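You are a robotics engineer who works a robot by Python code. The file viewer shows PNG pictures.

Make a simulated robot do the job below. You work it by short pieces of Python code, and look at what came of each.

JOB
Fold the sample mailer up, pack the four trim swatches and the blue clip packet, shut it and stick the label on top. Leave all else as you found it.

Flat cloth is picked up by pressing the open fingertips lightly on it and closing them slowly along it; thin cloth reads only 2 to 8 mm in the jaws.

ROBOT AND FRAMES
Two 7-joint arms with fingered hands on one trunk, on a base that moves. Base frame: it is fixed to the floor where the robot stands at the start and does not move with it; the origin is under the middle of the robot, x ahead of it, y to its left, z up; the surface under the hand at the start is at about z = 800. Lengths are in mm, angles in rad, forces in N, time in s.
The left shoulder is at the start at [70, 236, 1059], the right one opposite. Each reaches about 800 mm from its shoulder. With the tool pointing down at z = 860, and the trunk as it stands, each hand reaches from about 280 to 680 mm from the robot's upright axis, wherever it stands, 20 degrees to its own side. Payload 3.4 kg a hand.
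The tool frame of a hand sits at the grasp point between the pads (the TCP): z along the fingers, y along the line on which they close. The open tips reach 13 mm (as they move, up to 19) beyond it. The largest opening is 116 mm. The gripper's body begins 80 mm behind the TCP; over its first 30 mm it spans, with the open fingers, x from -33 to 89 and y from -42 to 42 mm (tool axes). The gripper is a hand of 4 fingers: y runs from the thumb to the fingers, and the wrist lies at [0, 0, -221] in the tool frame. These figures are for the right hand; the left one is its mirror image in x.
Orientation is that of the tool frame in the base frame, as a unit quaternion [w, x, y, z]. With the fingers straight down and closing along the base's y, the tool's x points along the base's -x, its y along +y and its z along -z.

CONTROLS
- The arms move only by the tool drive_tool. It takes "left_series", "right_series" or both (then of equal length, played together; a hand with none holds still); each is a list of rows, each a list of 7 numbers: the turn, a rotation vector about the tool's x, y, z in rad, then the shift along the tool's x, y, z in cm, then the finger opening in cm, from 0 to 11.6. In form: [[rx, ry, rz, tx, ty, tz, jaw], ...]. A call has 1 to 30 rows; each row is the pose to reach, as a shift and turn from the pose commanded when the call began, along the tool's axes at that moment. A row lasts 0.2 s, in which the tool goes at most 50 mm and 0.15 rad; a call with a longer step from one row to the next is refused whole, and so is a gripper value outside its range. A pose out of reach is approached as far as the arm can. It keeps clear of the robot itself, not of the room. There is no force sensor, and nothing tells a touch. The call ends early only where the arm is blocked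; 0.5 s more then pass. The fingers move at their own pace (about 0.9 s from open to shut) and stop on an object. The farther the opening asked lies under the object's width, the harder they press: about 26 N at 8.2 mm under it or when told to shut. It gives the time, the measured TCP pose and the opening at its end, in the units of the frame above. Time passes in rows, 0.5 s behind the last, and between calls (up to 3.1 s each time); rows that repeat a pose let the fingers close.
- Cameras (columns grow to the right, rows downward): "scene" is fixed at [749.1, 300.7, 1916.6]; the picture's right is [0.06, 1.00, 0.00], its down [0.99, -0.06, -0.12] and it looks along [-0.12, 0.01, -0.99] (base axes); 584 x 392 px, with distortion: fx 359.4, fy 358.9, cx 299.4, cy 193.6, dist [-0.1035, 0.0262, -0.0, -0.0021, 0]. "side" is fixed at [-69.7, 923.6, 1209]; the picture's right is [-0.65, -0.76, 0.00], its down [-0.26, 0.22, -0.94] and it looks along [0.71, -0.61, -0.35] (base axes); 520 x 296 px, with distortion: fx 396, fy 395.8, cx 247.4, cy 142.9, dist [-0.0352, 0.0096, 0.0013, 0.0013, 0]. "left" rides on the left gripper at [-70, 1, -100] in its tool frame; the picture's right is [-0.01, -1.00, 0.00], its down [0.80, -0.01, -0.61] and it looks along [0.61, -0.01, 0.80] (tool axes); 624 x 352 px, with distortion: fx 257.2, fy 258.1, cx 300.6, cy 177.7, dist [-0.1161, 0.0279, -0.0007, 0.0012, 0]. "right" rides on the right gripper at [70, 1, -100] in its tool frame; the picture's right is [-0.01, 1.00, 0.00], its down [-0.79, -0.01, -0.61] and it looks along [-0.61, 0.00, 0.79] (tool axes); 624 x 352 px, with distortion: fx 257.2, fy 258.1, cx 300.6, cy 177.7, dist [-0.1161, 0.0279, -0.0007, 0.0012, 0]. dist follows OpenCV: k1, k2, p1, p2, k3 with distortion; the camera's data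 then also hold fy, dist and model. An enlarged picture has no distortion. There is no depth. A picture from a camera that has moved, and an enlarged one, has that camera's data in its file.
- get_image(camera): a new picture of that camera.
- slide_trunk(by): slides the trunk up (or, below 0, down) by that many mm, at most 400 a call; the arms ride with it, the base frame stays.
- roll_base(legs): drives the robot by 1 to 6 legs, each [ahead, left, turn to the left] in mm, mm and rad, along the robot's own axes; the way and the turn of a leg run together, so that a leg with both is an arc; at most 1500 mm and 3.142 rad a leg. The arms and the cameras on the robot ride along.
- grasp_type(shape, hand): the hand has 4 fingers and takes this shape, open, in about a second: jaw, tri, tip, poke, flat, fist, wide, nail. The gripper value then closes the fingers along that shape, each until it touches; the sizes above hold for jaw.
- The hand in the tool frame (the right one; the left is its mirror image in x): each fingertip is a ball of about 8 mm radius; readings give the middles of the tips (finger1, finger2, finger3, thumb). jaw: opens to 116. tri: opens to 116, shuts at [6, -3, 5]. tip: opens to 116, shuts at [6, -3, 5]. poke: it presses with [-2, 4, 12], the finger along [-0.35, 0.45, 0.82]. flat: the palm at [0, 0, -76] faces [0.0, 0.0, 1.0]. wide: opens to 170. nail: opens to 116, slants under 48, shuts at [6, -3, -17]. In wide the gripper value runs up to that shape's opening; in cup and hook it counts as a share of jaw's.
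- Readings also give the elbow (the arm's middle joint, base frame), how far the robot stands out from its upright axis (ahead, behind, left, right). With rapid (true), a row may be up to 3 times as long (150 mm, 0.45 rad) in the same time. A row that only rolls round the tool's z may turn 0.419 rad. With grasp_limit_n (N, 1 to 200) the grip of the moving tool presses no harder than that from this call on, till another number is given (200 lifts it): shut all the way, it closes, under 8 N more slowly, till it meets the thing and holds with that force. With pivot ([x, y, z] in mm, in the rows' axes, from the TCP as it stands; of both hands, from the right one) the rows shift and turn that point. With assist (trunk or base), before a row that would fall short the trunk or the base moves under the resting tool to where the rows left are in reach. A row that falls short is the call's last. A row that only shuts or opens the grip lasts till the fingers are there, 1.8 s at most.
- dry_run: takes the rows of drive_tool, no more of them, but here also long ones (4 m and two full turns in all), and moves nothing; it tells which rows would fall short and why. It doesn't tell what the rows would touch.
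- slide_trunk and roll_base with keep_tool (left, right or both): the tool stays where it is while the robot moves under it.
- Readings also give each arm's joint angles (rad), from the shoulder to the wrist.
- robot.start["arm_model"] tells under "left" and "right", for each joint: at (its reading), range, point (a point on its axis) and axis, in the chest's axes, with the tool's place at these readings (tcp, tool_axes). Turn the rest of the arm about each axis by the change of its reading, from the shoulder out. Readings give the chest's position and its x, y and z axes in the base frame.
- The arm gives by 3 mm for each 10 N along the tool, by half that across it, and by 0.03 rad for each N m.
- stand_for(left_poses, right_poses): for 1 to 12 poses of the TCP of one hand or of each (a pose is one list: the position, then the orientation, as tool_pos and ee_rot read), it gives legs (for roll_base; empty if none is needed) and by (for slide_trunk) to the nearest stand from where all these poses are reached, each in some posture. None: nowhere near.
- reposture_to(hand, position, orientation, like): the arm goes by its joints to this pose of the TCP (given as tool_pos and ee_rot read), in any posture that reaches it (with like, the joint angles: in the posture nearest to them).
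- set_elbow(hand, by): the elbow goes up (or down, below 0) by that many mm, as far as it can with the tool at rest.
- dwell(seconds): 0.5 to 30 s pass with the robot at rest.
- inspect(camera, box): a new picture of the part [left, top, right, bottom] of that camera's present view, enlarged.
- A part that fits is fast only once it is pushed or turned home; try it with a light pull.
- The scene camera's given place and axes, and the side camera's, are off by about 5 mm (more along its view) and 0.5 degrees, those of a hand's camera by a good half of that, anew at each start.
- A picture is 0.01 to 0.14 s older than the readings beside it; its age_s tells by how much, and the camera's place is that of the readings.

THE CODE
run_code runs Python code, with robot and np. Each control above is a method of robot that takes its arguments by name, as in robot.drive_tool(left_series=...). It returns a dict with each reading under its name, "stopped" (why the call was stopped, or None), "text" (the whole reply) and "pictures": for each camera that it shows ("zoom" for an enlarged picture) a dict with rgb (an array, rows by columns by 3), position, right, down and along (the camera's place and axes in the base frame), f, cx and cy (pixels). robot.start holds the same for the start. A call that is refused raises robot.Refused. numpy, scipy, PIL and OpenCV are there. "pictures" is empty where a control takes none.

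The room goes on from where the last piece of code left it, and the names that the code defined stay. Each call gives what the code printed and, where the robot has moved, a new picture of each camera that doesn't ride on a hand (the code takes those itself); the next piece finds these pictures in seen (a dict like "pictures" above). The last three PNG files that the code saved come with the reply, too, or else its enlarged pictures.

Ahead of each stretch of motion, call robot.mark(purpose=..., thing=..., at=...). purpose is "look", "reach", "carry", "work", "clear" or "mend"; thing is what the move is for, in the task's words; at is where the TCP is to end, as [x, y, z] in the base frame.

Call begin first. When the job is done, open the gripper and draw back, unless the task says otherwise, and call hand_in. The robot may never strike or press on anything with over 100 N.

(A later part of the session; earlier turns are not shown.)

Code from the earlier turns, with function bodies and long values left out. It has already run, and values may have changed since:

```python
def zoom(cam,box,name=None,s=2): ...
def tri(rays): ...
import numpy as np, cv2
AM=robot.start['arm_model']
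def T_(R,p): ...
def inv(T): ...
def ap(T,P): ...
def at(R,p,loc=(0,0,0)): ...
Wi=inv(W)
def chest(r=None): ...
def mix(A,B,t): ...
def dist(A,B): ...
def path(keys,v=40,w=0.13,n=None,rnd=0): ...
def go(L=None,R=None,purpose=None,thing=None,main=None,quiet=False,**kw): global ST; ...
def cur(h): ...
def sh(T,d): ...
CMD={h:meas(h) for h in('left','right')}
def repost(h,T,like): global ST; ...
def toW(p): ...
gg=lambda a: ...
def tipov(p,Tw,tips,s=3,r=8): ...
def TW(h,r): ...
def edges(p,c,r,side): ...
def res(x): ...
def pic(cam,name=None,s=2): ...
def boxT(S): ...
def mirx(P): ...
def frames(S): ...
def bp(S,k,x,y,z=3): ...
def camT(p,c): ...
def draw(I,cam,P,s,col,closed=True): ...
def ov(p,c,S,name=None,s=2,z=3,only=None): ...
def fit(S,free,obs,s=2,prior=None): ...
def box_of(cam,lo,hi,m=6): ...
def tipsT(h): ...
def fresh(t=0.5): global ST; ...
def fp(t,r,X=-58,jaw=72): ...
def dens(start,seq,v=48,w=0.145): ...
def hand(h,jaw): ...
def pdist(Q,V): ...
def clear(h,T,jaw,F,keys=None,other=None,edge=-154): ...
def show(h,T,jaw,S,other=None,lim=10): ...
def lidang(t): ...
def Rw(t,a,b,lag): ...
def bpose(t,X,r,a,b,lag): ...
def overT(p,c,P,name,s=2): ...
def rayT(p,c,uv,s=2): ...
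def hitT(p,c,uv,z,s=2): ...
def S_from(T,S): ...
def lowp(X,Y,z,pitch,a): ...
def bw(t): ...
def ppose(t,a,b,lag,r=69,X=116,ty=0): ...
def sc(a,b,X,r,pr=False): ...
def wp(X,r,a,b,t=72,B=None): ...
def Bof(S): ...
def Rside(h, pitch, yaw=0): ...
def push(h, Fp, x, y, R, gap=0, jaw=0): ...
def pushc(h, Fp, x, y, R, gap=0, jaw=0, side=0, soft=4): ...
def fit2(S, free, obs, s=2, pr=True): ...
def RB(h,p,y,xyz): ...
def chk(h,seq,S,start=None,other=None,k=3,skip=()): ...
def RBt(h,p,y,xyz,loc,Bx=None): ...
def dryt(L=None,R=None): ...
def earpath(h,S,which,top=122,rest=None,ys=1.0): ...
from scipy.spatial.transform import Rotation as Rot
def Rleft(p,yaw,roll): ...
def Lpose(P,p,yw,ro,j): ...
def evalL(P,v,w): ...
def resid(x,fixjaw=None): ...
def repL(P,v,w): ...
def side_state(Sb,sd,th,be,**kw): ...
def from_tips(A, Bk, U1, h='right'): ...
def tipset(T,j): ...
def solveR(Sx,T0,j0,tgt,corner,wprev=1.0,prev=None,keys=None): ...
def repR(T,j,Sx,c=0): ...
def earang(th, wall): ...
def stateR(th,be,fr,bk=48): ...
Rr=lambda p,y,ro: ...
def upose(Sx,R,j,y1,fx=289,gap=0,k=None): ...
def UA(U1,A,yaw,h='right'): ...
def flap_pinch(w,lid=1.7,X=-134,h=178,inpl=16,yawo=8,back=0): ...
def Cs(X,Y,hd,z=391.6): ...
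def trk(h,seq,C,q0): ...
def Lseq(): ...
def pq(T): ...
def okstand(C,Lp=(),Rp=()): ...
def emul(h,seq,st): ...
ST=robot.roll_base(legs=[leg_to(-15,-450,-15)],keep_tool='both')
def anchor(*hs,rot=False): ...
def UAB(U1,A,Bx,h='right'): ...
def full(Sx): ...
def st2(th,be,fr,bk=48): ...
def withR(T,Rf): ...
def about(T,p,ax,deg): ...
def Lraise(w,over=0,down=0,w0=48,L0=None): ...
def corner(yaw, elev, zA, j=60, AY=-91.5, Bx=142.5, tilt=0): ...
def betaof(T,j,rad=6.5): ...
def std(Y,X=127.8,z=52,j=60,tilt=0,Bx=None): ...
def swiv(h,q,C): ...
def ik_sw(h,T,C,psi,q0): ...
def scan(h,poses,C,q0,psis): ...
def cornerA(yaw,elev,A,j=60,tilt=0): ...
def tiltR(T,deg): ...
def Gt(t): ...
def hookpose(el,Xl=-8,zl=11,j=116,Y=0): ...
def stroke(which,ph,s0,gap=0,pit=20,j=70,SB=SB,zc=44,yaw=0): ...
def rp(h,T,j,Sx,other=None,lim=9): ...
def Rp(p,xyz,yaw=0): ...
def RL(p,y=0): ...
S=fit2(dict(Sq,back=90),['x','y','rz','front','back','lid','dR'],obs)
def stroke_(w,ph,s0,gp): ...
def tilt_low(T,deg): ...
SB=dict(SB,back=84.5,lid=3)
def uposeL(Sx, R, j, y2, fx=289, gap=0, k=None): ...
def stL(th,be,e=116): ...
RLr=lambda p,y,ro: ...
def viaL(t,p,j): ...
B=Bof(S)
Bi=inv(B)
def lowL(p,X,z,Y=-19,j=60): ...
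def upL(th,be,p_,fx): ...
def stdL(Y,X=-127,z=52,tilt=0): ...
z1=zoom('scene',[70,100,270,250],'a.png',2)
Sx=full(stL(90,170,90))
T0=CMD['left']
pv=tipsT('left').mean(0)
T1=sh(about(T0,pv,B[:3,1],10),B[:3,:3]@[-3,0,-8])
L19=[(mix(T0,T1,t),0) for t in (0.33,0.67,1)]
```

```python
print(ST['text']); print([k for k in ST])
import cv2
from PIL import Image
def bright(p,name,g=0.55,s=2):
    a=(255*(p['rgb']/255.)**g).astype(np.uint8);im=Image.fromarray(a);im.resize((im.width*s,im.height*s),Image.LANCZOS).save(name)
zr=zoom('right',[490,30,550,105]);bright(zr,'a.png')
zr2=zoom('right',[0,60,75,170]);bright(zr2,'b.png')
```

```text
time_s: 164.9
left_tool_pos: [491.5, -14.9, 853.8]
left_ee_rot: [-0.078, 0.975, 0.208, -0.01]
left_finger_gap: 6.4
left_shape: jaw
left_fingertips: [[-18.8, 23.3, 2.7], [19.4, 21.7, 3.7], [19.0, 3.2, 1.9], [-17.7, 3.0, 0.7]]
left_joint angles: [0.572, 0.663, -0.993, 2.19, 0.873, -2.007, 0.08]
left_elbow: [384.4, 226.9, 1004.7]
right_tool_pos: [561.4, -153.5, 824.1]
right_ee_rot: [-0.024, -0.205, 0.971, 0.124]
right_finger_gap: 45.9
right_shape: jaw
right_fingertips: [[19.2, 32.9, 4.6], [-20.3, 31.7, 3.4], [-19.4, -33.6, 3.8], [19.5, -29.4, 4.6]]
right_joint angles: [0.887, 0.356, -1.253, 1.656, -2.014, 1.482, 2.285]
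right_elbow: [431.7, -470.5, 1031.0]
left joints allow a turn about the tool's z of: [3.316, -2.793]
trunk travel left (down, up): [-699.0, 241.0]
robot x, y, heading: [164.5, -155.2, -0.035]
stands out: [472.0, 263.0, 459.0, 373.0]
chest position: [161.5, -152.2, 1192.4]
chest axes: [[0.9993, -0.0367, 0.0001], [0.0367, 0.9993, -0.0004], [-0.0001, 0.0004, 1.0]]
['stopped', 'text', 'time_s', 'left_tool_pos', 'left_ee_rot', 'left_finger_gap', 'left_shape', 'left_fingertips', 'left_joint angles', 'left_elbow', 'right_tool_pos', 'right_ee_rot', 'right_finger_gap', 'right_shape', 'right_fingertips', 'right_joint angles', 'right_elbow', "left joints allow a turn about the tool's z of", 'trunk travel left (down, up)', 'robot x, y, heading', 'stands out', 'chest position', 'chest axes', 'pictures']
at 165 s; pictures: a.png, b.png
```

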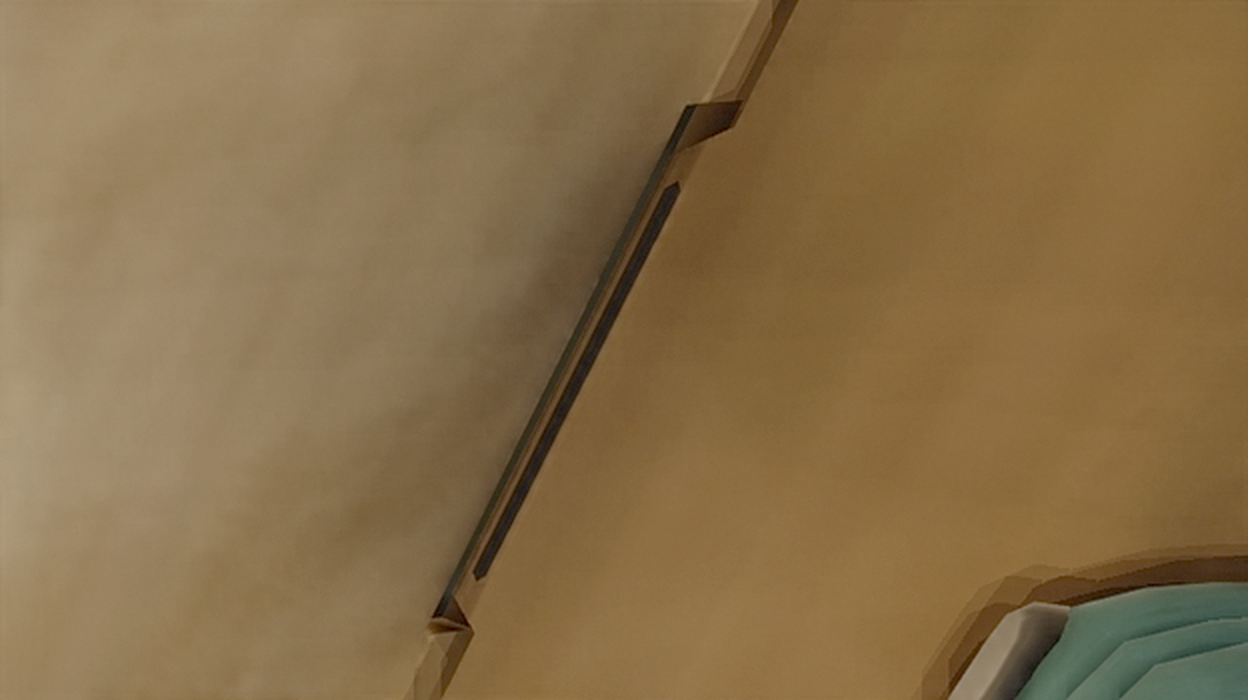

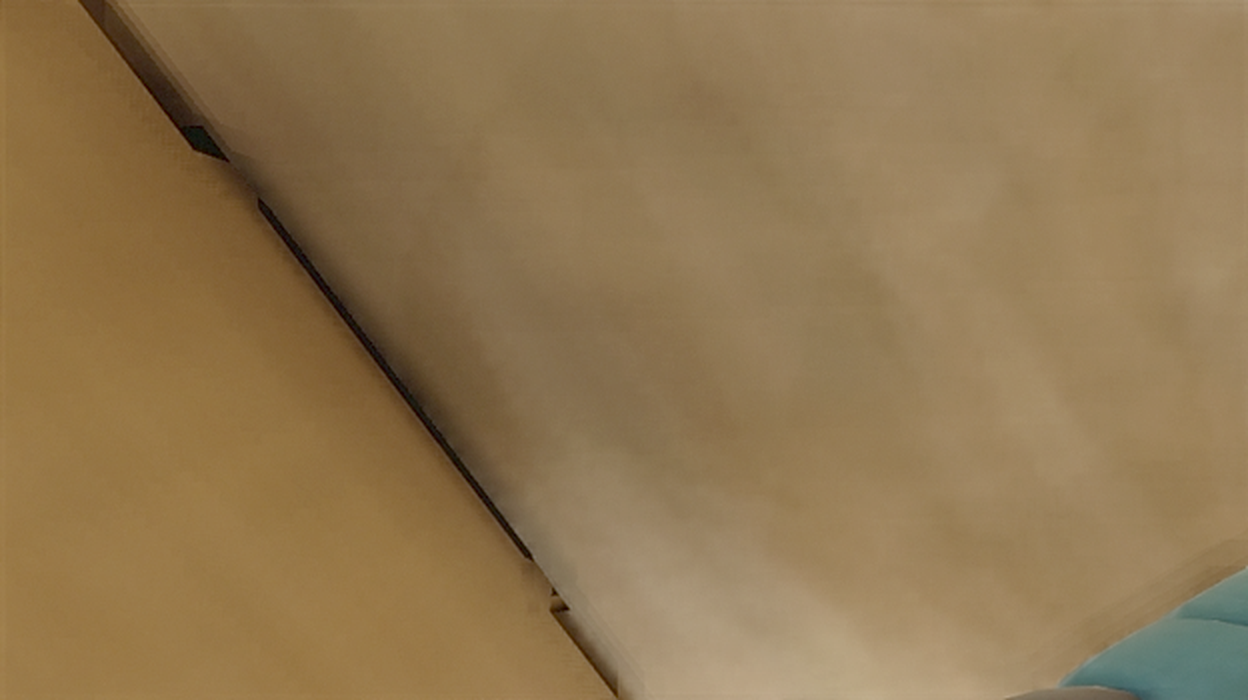

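```python
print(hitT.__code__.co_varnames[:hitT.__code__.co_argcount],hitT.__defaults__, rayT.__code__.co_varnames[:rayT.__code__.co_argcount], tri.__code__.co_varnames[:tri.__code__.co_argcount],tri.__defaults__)
print('start',ap(Wi,[0,0,0]).round(0),Wi[:3,0].round(3)); print(chest().round(2))
zs1=zoom('side',[300,150,520,296],'a.png',2)
zs2_=zoom('scene',[100,20,300,170],'b.png',2)
print(robot.start['text'])
print(AM['left'] if 'left' in AM else AM)
```

```text
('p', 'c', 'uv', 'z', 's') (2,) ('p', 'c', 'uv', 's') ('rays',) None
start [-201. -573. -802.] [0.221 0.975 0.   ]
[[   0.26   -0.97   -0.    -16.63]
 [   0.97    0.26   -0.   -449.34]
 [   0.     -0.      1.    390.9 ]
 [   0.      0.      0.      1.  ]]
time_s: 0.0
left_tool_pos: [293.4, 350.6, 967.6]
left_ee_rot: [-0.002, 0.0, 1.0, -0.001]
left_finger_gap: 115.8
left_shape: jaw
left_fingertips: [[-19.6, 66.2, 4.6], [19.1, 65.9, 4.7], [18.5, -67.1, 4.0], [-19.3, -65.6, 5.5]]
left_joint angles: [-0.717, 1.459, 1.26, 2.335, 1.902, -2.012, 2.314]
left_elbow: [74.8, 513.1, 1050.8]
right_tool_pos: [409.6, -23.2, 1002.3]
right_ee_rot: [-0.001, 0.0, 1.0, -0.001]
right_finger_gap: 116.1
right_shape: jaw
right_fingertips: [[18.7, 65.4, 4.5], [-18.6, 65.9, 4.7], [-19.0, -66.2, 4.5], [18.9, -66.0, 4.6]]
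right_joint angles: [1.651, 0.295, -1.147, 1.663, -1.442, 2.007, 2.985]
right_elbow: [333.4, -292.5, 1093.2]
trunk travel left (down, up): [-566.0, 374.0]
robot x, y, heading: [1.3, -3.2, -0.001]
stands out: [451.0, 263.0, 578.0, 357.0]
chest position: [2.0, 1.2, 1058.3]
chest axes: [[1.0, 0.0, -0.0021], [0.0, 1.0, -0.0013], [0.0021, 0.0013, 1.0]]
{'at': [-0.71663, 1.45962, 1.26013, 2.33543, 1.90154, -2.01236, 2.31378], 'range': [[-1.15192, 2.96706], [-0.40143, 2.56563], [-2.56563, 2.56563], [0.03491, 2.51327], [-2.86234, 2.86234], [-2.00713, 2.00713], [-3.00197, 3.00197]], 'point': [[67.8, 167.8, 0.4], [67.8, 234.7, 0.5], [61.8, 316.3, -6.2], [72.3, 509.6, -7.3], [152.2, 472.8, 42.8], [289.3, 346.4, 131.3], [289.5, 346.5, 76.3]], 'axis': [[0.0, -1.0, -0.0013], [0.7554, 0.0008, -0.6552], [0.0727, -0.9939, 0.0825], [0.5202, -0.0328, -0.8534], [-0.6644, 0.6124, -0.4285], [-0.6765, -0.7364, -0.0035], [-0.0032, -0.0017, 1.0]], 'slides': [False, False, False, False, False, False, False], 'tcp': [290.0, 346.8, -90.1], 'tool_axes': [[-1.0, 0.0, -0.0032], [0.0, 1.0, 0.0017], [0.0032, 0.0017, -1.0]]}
at 165 s; pictures: a.png, b.png
```

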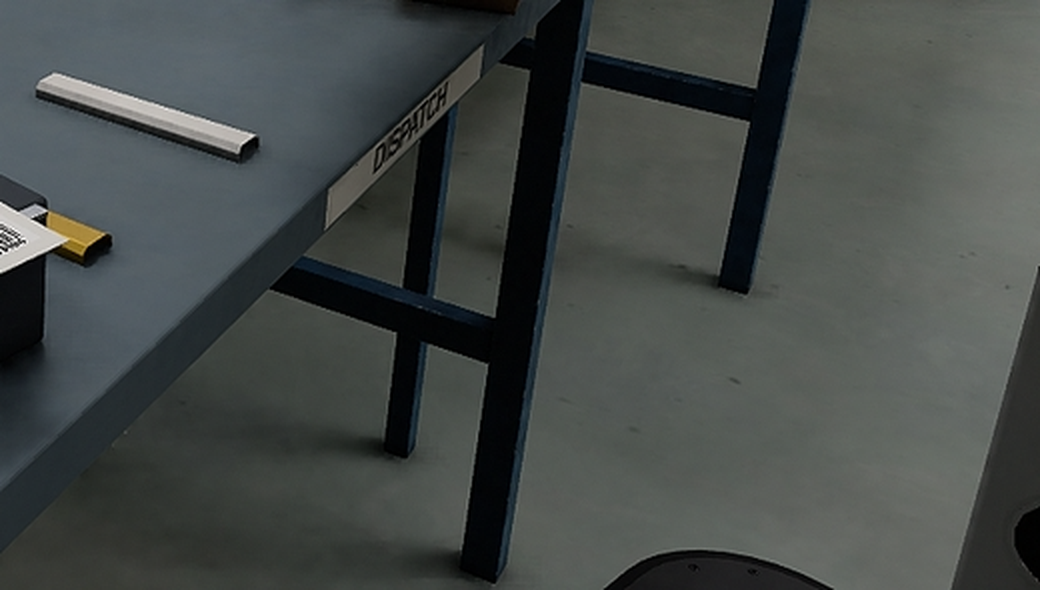

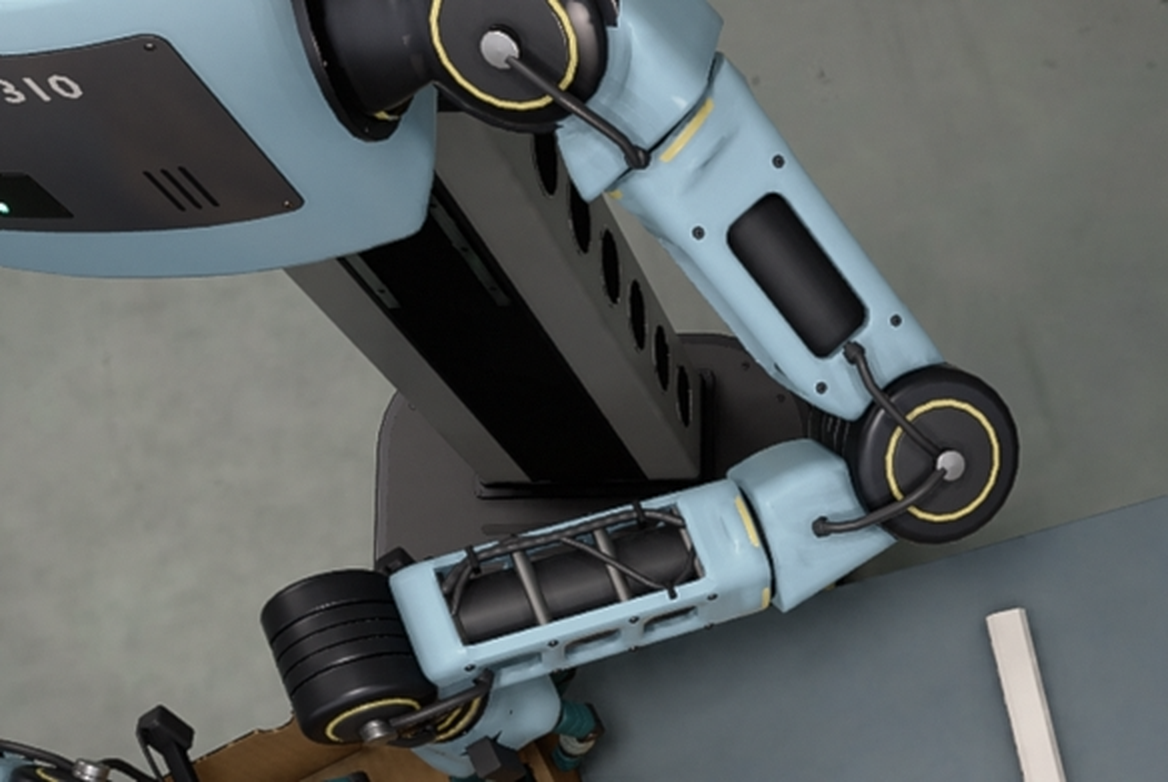

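```python
for uv in [(494,583),(462,572),(407,458),(748,293)]: print(uv,hitT(zs1,'side',uv,-802).round(0))
for uv in [(700,549),(640,563),(780,560)]: print('base',hitT(zs1,'side',uv,-802+220).round(0),hitT(zs1,'side',uv,-802+280).round(0))
za=zoom('scene',[260,80,410,190],'a.png',2)
zb=zoom('scene',[270,180,380,265],'b.png',2)
zc=zoom('side',[170,135,350,265],'c.png',2)
```

```text
(494, 583) [ 350. -113. -802.]
(462, 572) [ 346.  -79. -802.]
(407, 458) [ 502.   42. -802.]
(748, 293) [1158. -214. -802.]
base [ 238. -309. -582.] [ 155. -317. -522.]
base [ 186. -270. -582.] [ 106. -280. -522.]
base [ 265. -371. -582.] [ 181. -375. -522.]
at 165 s; pictures: a.png, b.png, c.png
```

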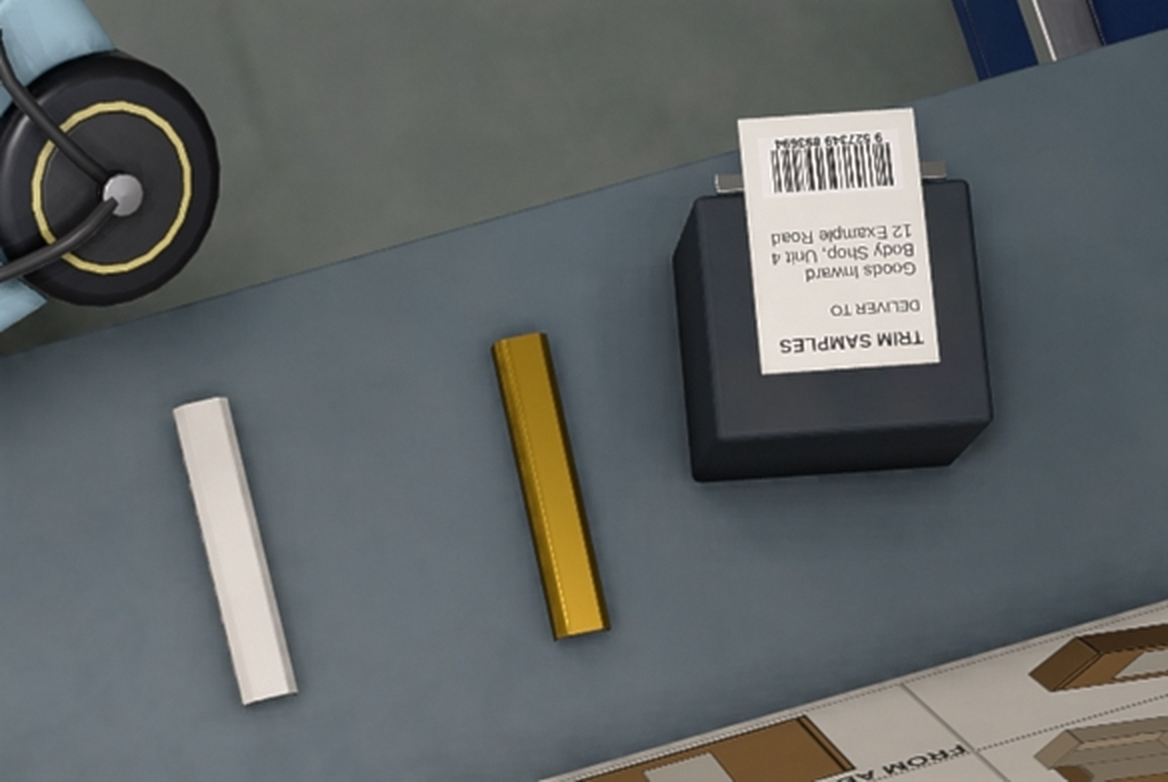

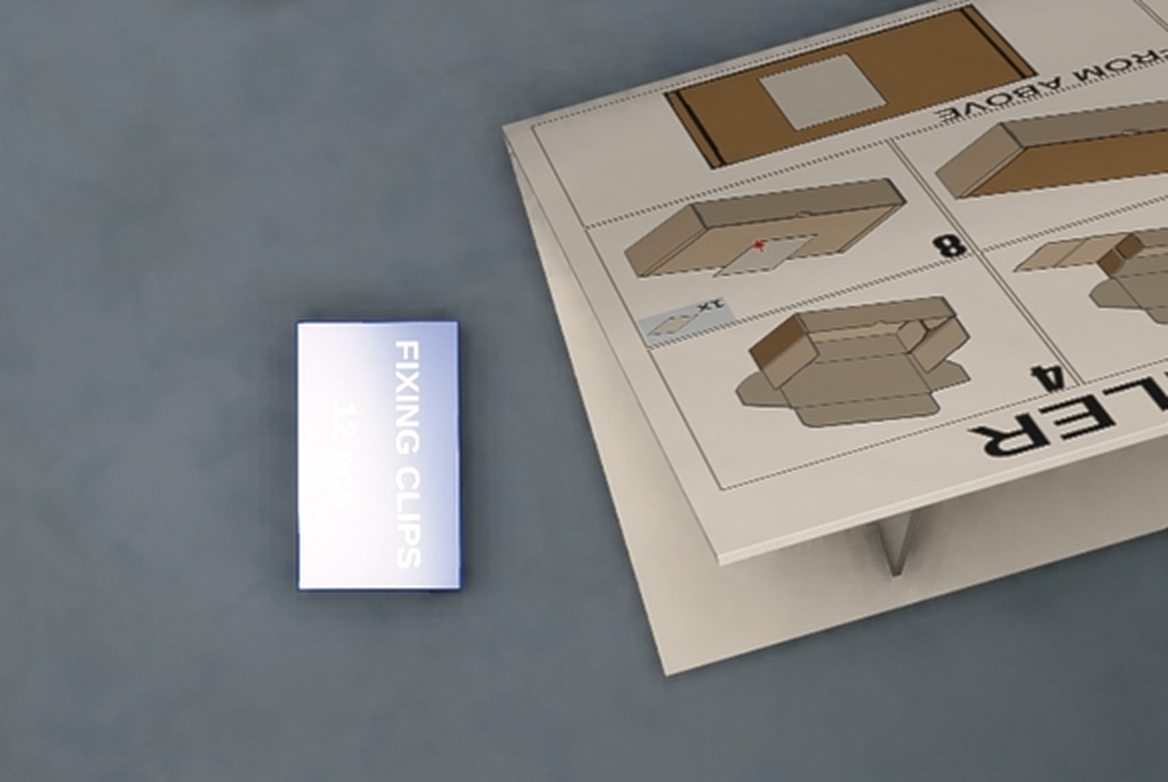

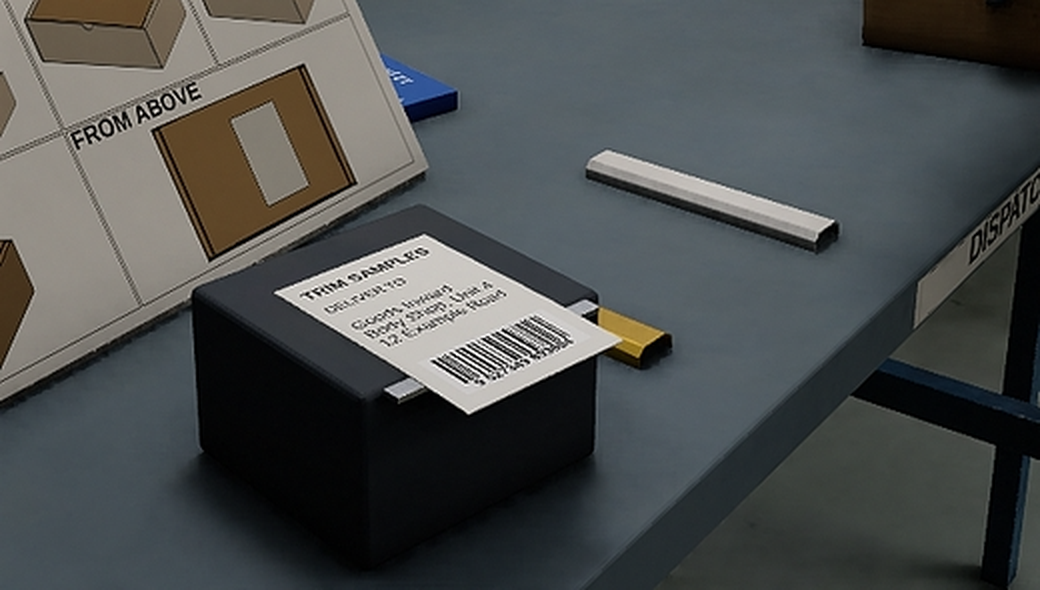

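```python
LB=[]
for a,b in [((737,120),(622,340)),((912,108),(469,414)),((940,362),(275,292)),((762,374),(423,234))]:
    r=tri([rayT(za,'scene',a),rayT(zc,'side',b)]);print(r);LB.append(r[0] if isinstance(r,tuple) else r)
LB=np.array(LB);print(LB.mean(0).round(1),[np.linalg.norm(LB[i]-LB[(i+1)%4]).round(1) for i in range(4)],np.degrees(np.arctan2(*(LB[3]+LB[2]-LB[0]-LB[1])[[0,1]])).round(1))
def item(z,c,pts,h):
    P=np.array([hitT(z,c,u,h) for u in pts]);d=P[2]+P[3]-P[0]-P[1]
    print(P.mean(0).round(1),'len',(np.linalg.norm(d)/2).round(1),'w',np.linalg.norm(P[0]-P[1]).round(1),np.linalg.norm(P[2]-P[3]).round(1),'yaw(ccw from +Y)',np.degrees(np.arctan2(-d[0],d[1])).round(1));return P.mean(0),np.degrees(np.arctan2(-d[0],d[1]))
IW=item(za,'scene',[(173,408),(227,397),(243,705),(298,693)],7)
IG=item(za,'scene',[(491,345),(548,334),(555,640),(610,629)],7)
IP=item(zb,'scene',[(297,321),(459,321),(299,590),(462,591)],13)
print('white side',hitT(zc,'side',(587,178),0).round(0),hitT(zc,'side',(816,251),0).round(0),hitT(zc,'side',(838,237),0).round(0))
print('packet',tri([rayT(zb,'scene',(297,321)),rayT(zc,'side',(458,90))]),hitT(zc,'side',(458,110),0).round(0))
print('white top',tri([rayT(za,'scene',(185,404)),rayT(zc,'side',(834,221))]))
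print('card',hitT(zb,'scene',(503,127),3).round(0),hitT(zb,'scene',(667,675),3).round(0))
zd=zoom('scene',[30,175,150,255],'a.png',2)
ze=zoom('scene',[55,260,160,330],'b.png',2)
zf=zoom('side',[215,160,300,235],'c.png',2)
```

```text
(array([-620.07912782, -141.17903686,   74.98078839]), [np.float64(0.5150897835222848), np.float64(0.5150897835223397)])
(array([-694.45601671, -125.45616083,   74.87855219]), [np.float64(0.29485145273628477), np.float64(0.29485145273640967)])
(array([-670.59074581,  -14.06967177,   76.01245243]), [np.float64(0.009043337152623062), np.float64(0.009043337152652774)])
(array([-596.31026474,  -29.80803525,   76.02775382]), [np.float64(0.5331410041331991), np.float64(0.5331410041332009)])
[-645.4  -77.6   75.5] [np.float64(76.0), np.float64(113.9), np.float64(75.9), np.float64(113.9)] 12.1
[-360.8  -35.4    7. ] len 140.4 w 25.1 25.2 yaw(ccw from +Y) -2.8
[-506.2  -23.9    7. ] len 139.5 w 26.6 25.3 yaw(ccw from +Y) -5.0
[-347.9  199.5   13. ] len 89.5 w 54.4 54.1 yaw(ccw from +Y) -15.7
white side [-369.   35.    0.] [-374. -104.    0.] [-353. -106.    0.]
packet (array([-333.85773961,  148.71808685,   13.23585375]), [np.float64(0.1839294846349153), np.float64(0.18392948463491046)]) [-333.  149.    0.]
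white top (array([-357.57186373, -105.58857495,   10.49876911]), [np.float64(0.1809093121508123), np.float64(0.18090931215089712)])
card [-420.  104.    3.] [-420.  296.    3.]
at 165 s; pictures: a.png, b.png, c.png
```

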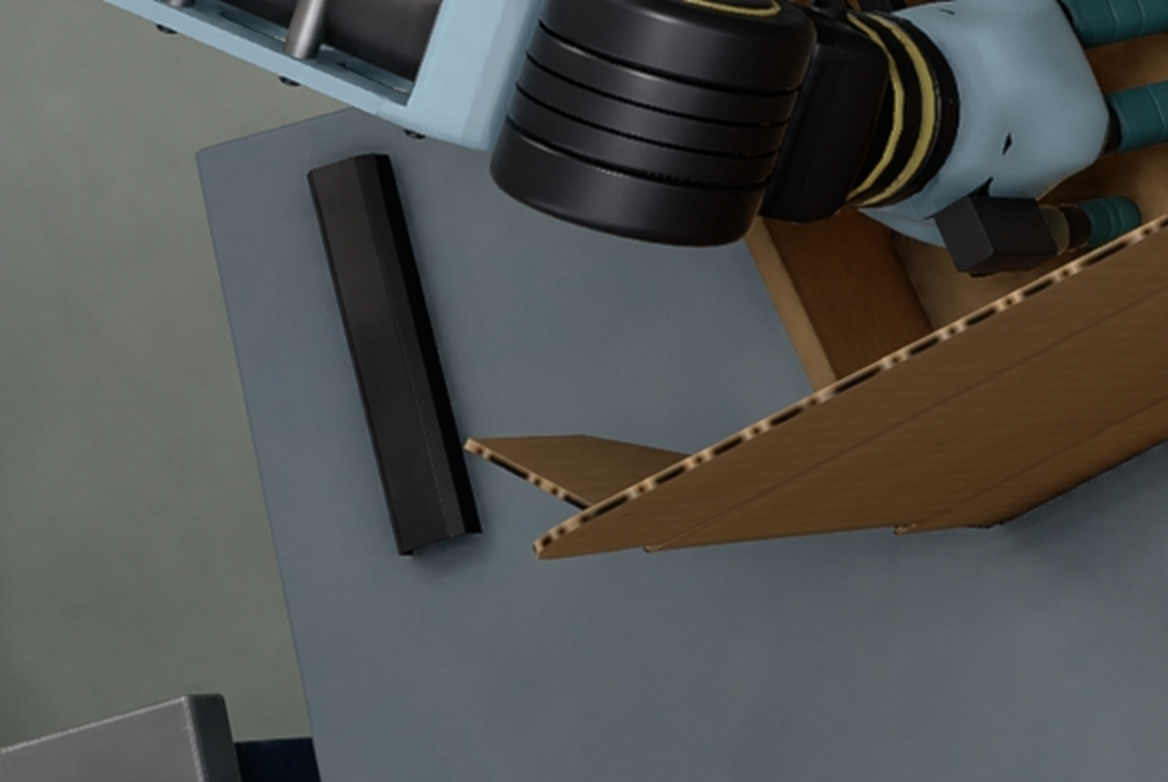

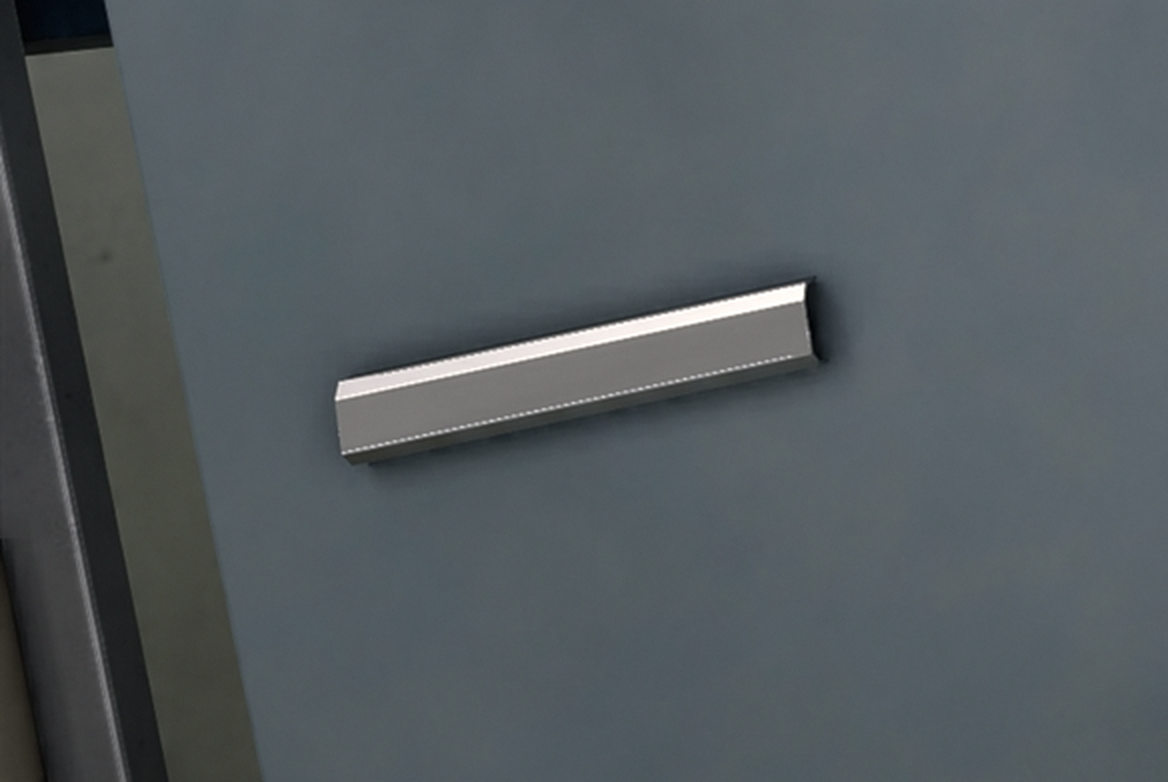

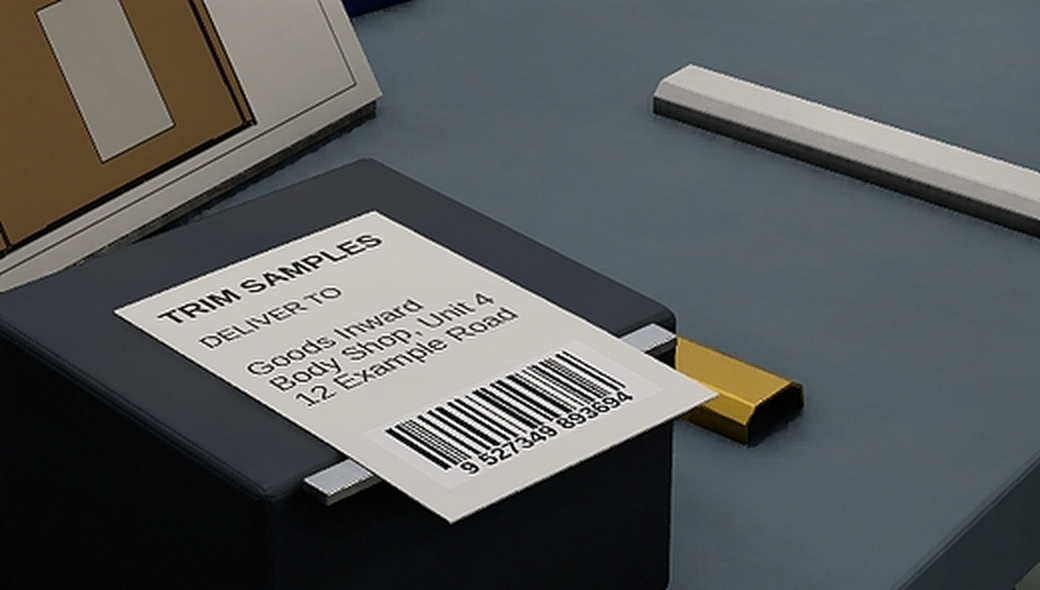

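```python
IK_=item(zd,'scene',[(308,175),(388,154),(400,553),(481,532)],4)
IC=item(ze,'scene',[(338,380),(350,463),(812,278),(820,362)],4)
def V(h,x,y,z,yaw=0):
    return at(Rot.from_euler('z',yaw,degrees=True).as_matrix()@Rside(h,90),[x,y,z],[0,0,5])
# present box pose from the slots seen by the right camera
p=pic('right');z1=zoom('scene',[70,100,270,250])
obs=[(p,'right','base',-122,-26,3,(1006,194)),(p,'right','base',-122,-60,3,(1053,82)),(p,'right','base',122,-26,3,(122,313))]
r=fit2(full(stL(90,180,90)),['x','y','rz'],obs)
S.update(x=r['x'],y=r['y'],rz=r['rz'],oL=90,sL=90,iL=90,efL=90,ebL=90);SB.update(oL=90,sL=90,iL=90,efL=90,ebL=90);B=Bof(S);Bi=inv(B)
print(ap(Bi,tipsT('left')).round(0))
ov(z1,'scene',S,'a.png',2)
Bt=Bof(dict(S,x=-10,y=45,rz=2.5))
T0=CMD['left'];T1=sh(T0,[0,0,4]);T2=sh(Bt@Bi@T0,[0,0,4])
def ease(n): t=np.arange(1,n+1)/n;return 3*t*t-2*t**3
L20=[(mix(T0,T1,0.5),0),(T1,0)]+[(mix(T1,T2,t),0) for t in ease(7)]
Tr=CMD['right'];kx,ky=IK_[0][:2];kyaw=IK_[1]
R20=path([(Tr,50),(sh(Tr,[0,0,95]),50),(V('right',200,-70,135,kyaw+3),50),(V('right',kx,ky,95,kyaw),48),(V('right',kx,ky,40,kyaw),46)],v=46,rnd=25)
for T,j in R20: print(T[:3,3].round(0),round(j))
chk('right',R20,S)
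print(len(L20),len(R20),dryt(L=L20,R=R20))
```

```text
[355.7 -62.7   4. ] len 139.2 w 28.5 28.4 yaw(ccw from +Y) 1.9
[294.4 223.1   4. ] len 141.9 w 24.6 24.8 yaw(ccw from +Y) 85.8
{'x': 55.8, 'y': -53.0, 'rz': 11.7} err [0.9 0.8 1. ]
[[-117.  -35.   46.]
 [-119.    3.   46.]
 [-137.    3.   50.]
 [-137.  -34.   51.]]
[ 70. -62.  63.] 50
[ 92. -63.  89.] 50
[129. -65. 101.] 50
[169. -65. 102.] 50
[202. -65.  92.] 50
[230. -65. 108.] 50
[271. -66. 109.] 49
[312. -65. 100.] 48
[348. -63.  83.] 48
[356. -63.  45.] 46
right {'sR': (-1.3, 'b-0', 3), 'iR': (-0.9, 'c-0', 3), 'efR': (-0.7, 'c-0', 3), 'oR': (-0.7, 'b-0', 3), 'base': (8.4, 'b-0', 0), 'table': (11.4, 'b-0', 0)}
9 10 every row is in reach
at 165 s; pictures: scene, side, a.png
```

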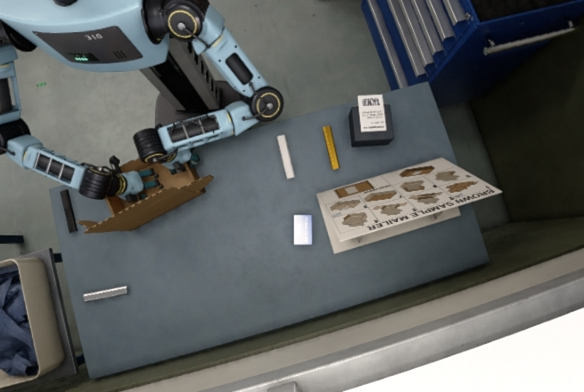

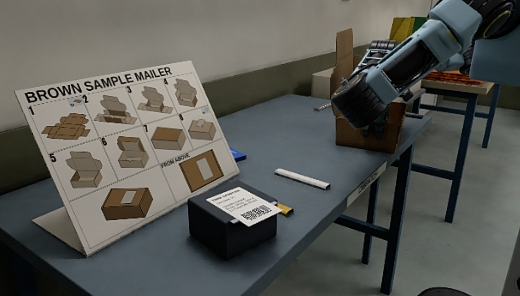

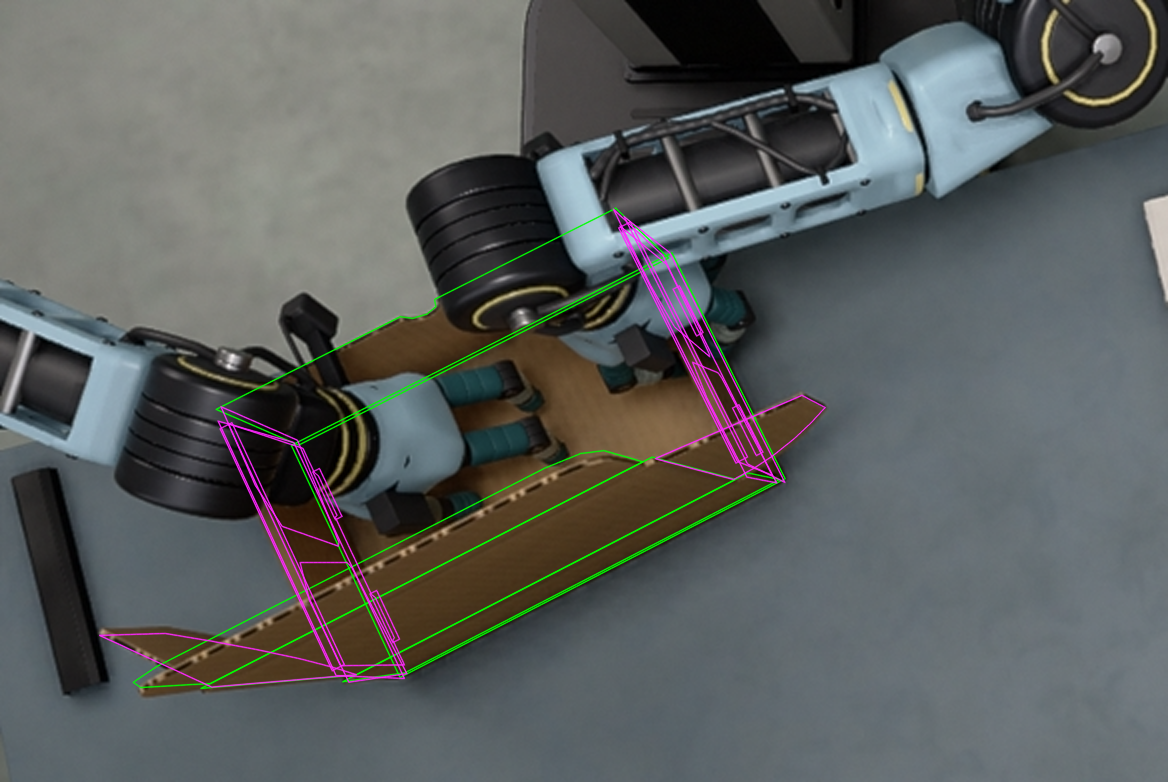

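```python
def mj(a,b,t): return (mix(a[0],b[0],t),a[1]+(b[1]-a[1])*t)
def flow(keys,v=47,w=0.14,r=40,n=None,soft=(1,1)):
    keys=[k for i,k in enumerate(keys) if i==0 or max(dist(keys[i-1][0],k[0])[0],100*dist(keys[i-1][0],k[0])[1],abs(keys[i-1][1]-k[1]))>1e-6]
    rr=r if hasattr(r,'__len__') else [r]*len(keys)
    ln=[max(dist(a[0],b[0])[0],dist(a[0],b[0])[1]*v/w,1e-3) for a,b in zip(keys,keys[1:])]
    P=[keys[0]]
    for i in range(1,len(keys)):
        last=i==len(keys)-1
        a=keys[i] if last else mj(keys[i],keys[i-1],min(0.5,rr[i]/ln[i-1]))
        s0=P[-1];P+=[mj(s0,a,t) for t in np.linspace(0,1,9)[1:]]
        if not last:
            b=mj(keys[i],keys[i+1],min(0.5,rr[i]/ln[i]))
            P+=[mj(mj(a,keys[i],t),mj(keys[i],b,t),t) for t in np.linspace(0,1,9)[1:]]
    c=np.r_[0,np.cumsum([max(dist(a[0],b[0])[0]/v,dist(a[0],b[0])[1]/w,abs(a[1]-b[1])/40,1e-6) for a,b in zip(P,P[1:])])]
    m=1
    while True:
        u=np.ones(m)
        if soft[0] and m>1: u[0]=0.55
        if soft[1] and m>1: u[-1]=0.45
        if u.sum()>=c[-1] and (n is None or m>=n): break
        m+=1
    out=[]
    for x in np.cumsum(u)/u.sum()*c[-1]:
        i=min(len(P)-2,int(np.searchsorted(c,x))-1);i=max(i,0);out.append(mj(P[i],P[i+1],float(np.clip((x-c[i])/(c[i+1]-c[i]),0,1))))
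    return out
R20=flow([(Tr,50),(sh(Tr,[0,0,115]),50),(V('right',kx,ky,125,kyaw),48),(V('right',kx,ky,45,kyaw),46)],r=[0,45,70,0])
for T,j in R20: print(T[:3,3].round(0),round(j))
chk('right',R20,S)
L20=[(mix(T0,T1,0.5),0),(T1,0),(T1,0)]+[(mix(T1,T2,t),0) for t in ease(7)]
print(len(L20),len(R20),dryt(L=L20,R=R20))
```

```text
[ 70. -62.  43.] 50
[ 70. -62.  87.] 50
[ 87. -62. 126.] 50
[130. -62. 133.] 50
[174. -62. 132.] 49
[219. -62. 132.] 49
[263. -63. 131.] 49
[308. -63. 129.] 48
[348. -63. 112.] 48
[356. -63.  70.] 46
[356. -63.  50.] 46
right {'base': (1.7, 'b-0', 0), 'table': (4.7, 'b-0', 0)}
10 11 every row is in reach
at 165 s; pictures: scene, side
```

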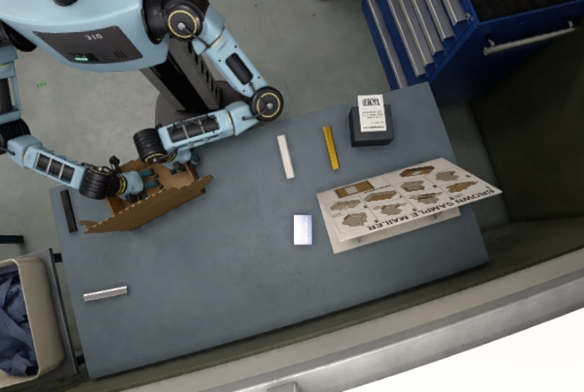

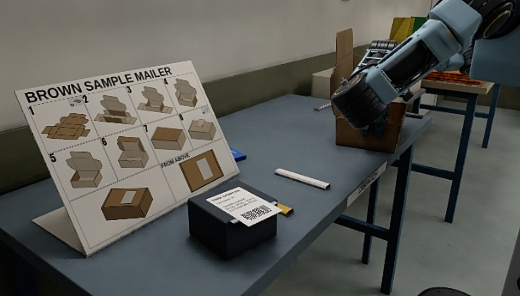

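```python
R20=[(T,50) for T,j in R20]
T3=T2@T_(np.eye(3),[0,6,0]);T4=T2@T_(np.eye(3),[0,13,0])
L20+=[(T2,22),(T3,44),(T4,46)]
go(L=L20,R=R20,purpose='carry',thing='mailer, back from the table edge',main='left')
z1=zoom('scene',[70,120,290,280],'a.png',2)
p=pic('right','b.png',2)
p2=pic('left','c.png',2)
```

```text
t 168.8 rows 13
left at [-134.3   19.7   49.2] off [ 0.8 -2.1 -1.1] 0.01 gap 46.2 q [ 0.89  0.87 -1.16  1.9   1.07 -1.74 -0.35] tips [[-19, 32, 5], [19, 33, 5], [18, -31, 4], [-18, -32, 5]]
right at [354.4 -60.1  49.9] off [-1.3  2.6 -0.1] 0.007 gap 49.4 q [ 0.9   0.92 -1.09  1.74 -1.97  1.57  2.  ] tips [[19, 33, 5], [-20, 32, 3], [-19, -33, 4], [19, -33, 5]]
at 169 s; pictures: scene, side, a.png, b.png, c.png
```

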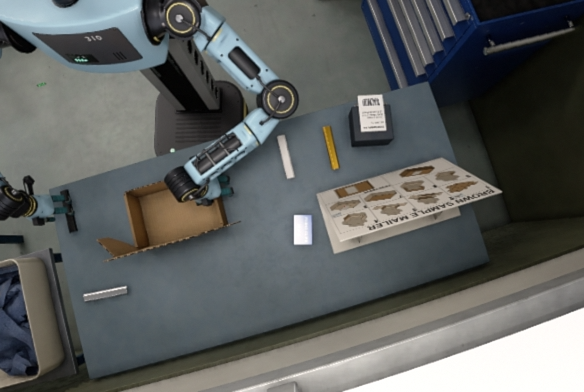

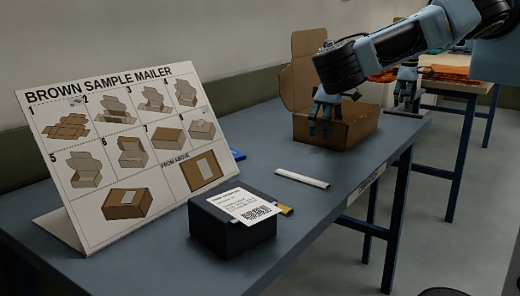

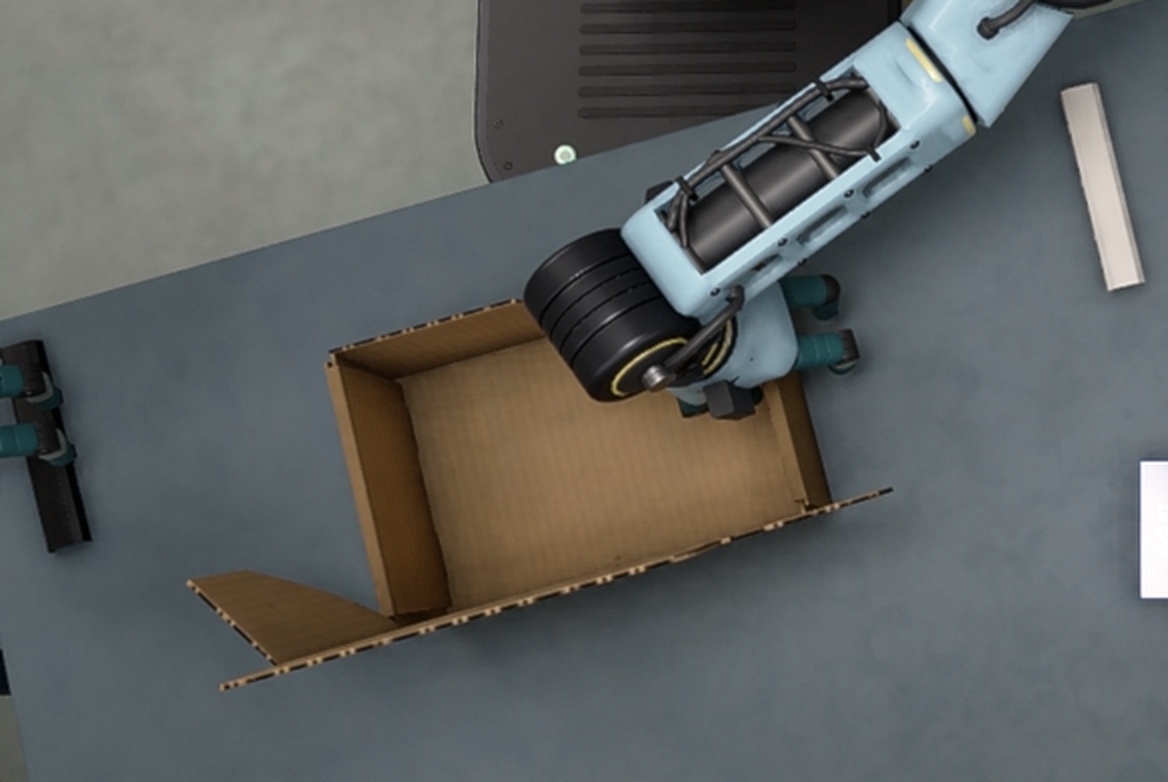

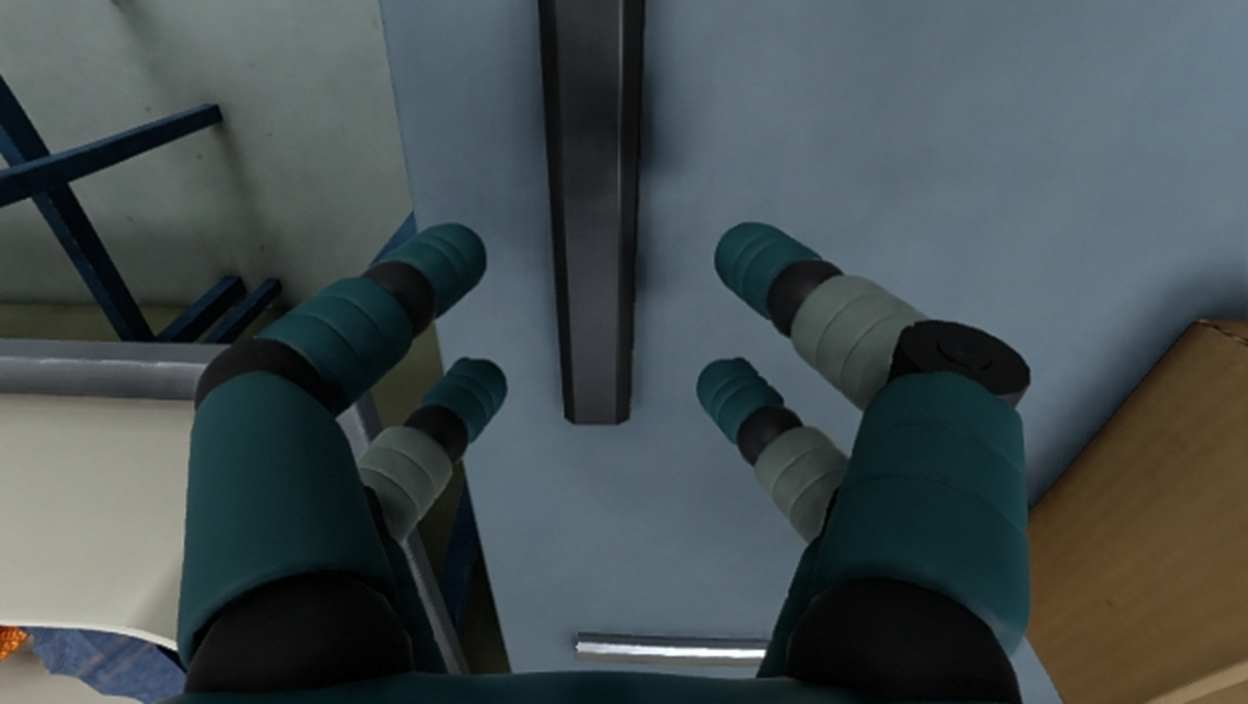

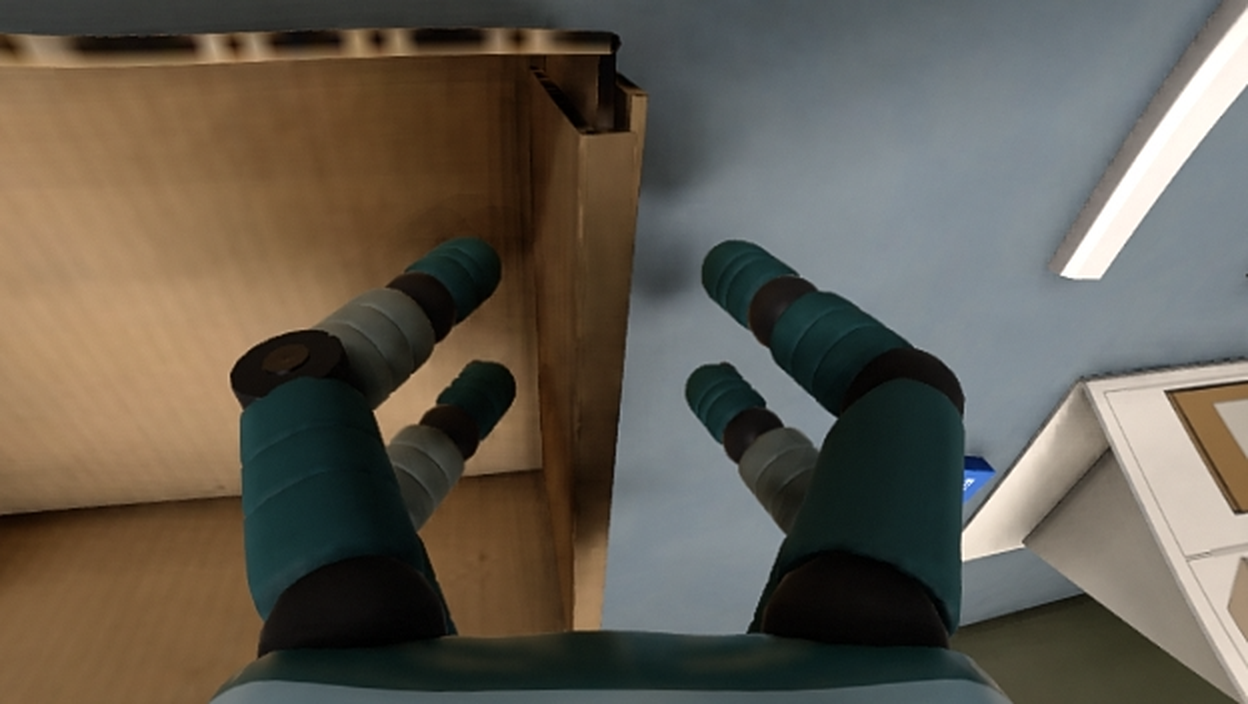

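```python
zs1=zoom('side',[260,20,440,160],'a.png',2)
S.update(x=-8,y=42,rz=0)
obs=[(z1,'scene','front',128,-165,1.5,(330,351)),(z1,'scene','dL',-193.5,291,1.5,(891,490)),(z1,'scene','dR',193.5,291,1.5,(190,581)),(z1,'scene','base',121,-79,3,(403,379)),(z1,'scene','base',121,79,3,(450,608)),(p2,'left','front',-128,-165,1.5,(615,42))]
r=fit2(S,['x','y','rz','lid','dR'],obs)
S.update({k:r[k] for k in ['x','y','rz','lid','dR']});B=Bof(S);Bi=inv(B)
ov(z1,'scene',S,'b.png',2);ov(zs1,'side',S,'a.png',2);ov(p2,'left',S,'c.png',2)
for uv in [(541,5),(645,5),(565,418),(630,418)]: print(hitT(p,'right',uv,6).round(1))
```

```text
{'x': -1.0, 'y': 40.0, 'rz': -0.2, 'lid': 1.0, 'dR': 49.5} err [1.1 6.8 0.6 0.9 5.3 5. ]
[ 370.8 -126.1    6. ]
[ 346.3 -126.7    6. ]
[366.7   6.9   6. ]
[342.   6.   6.]
at 169 s; pictures: b.png, a.png, c.png
```

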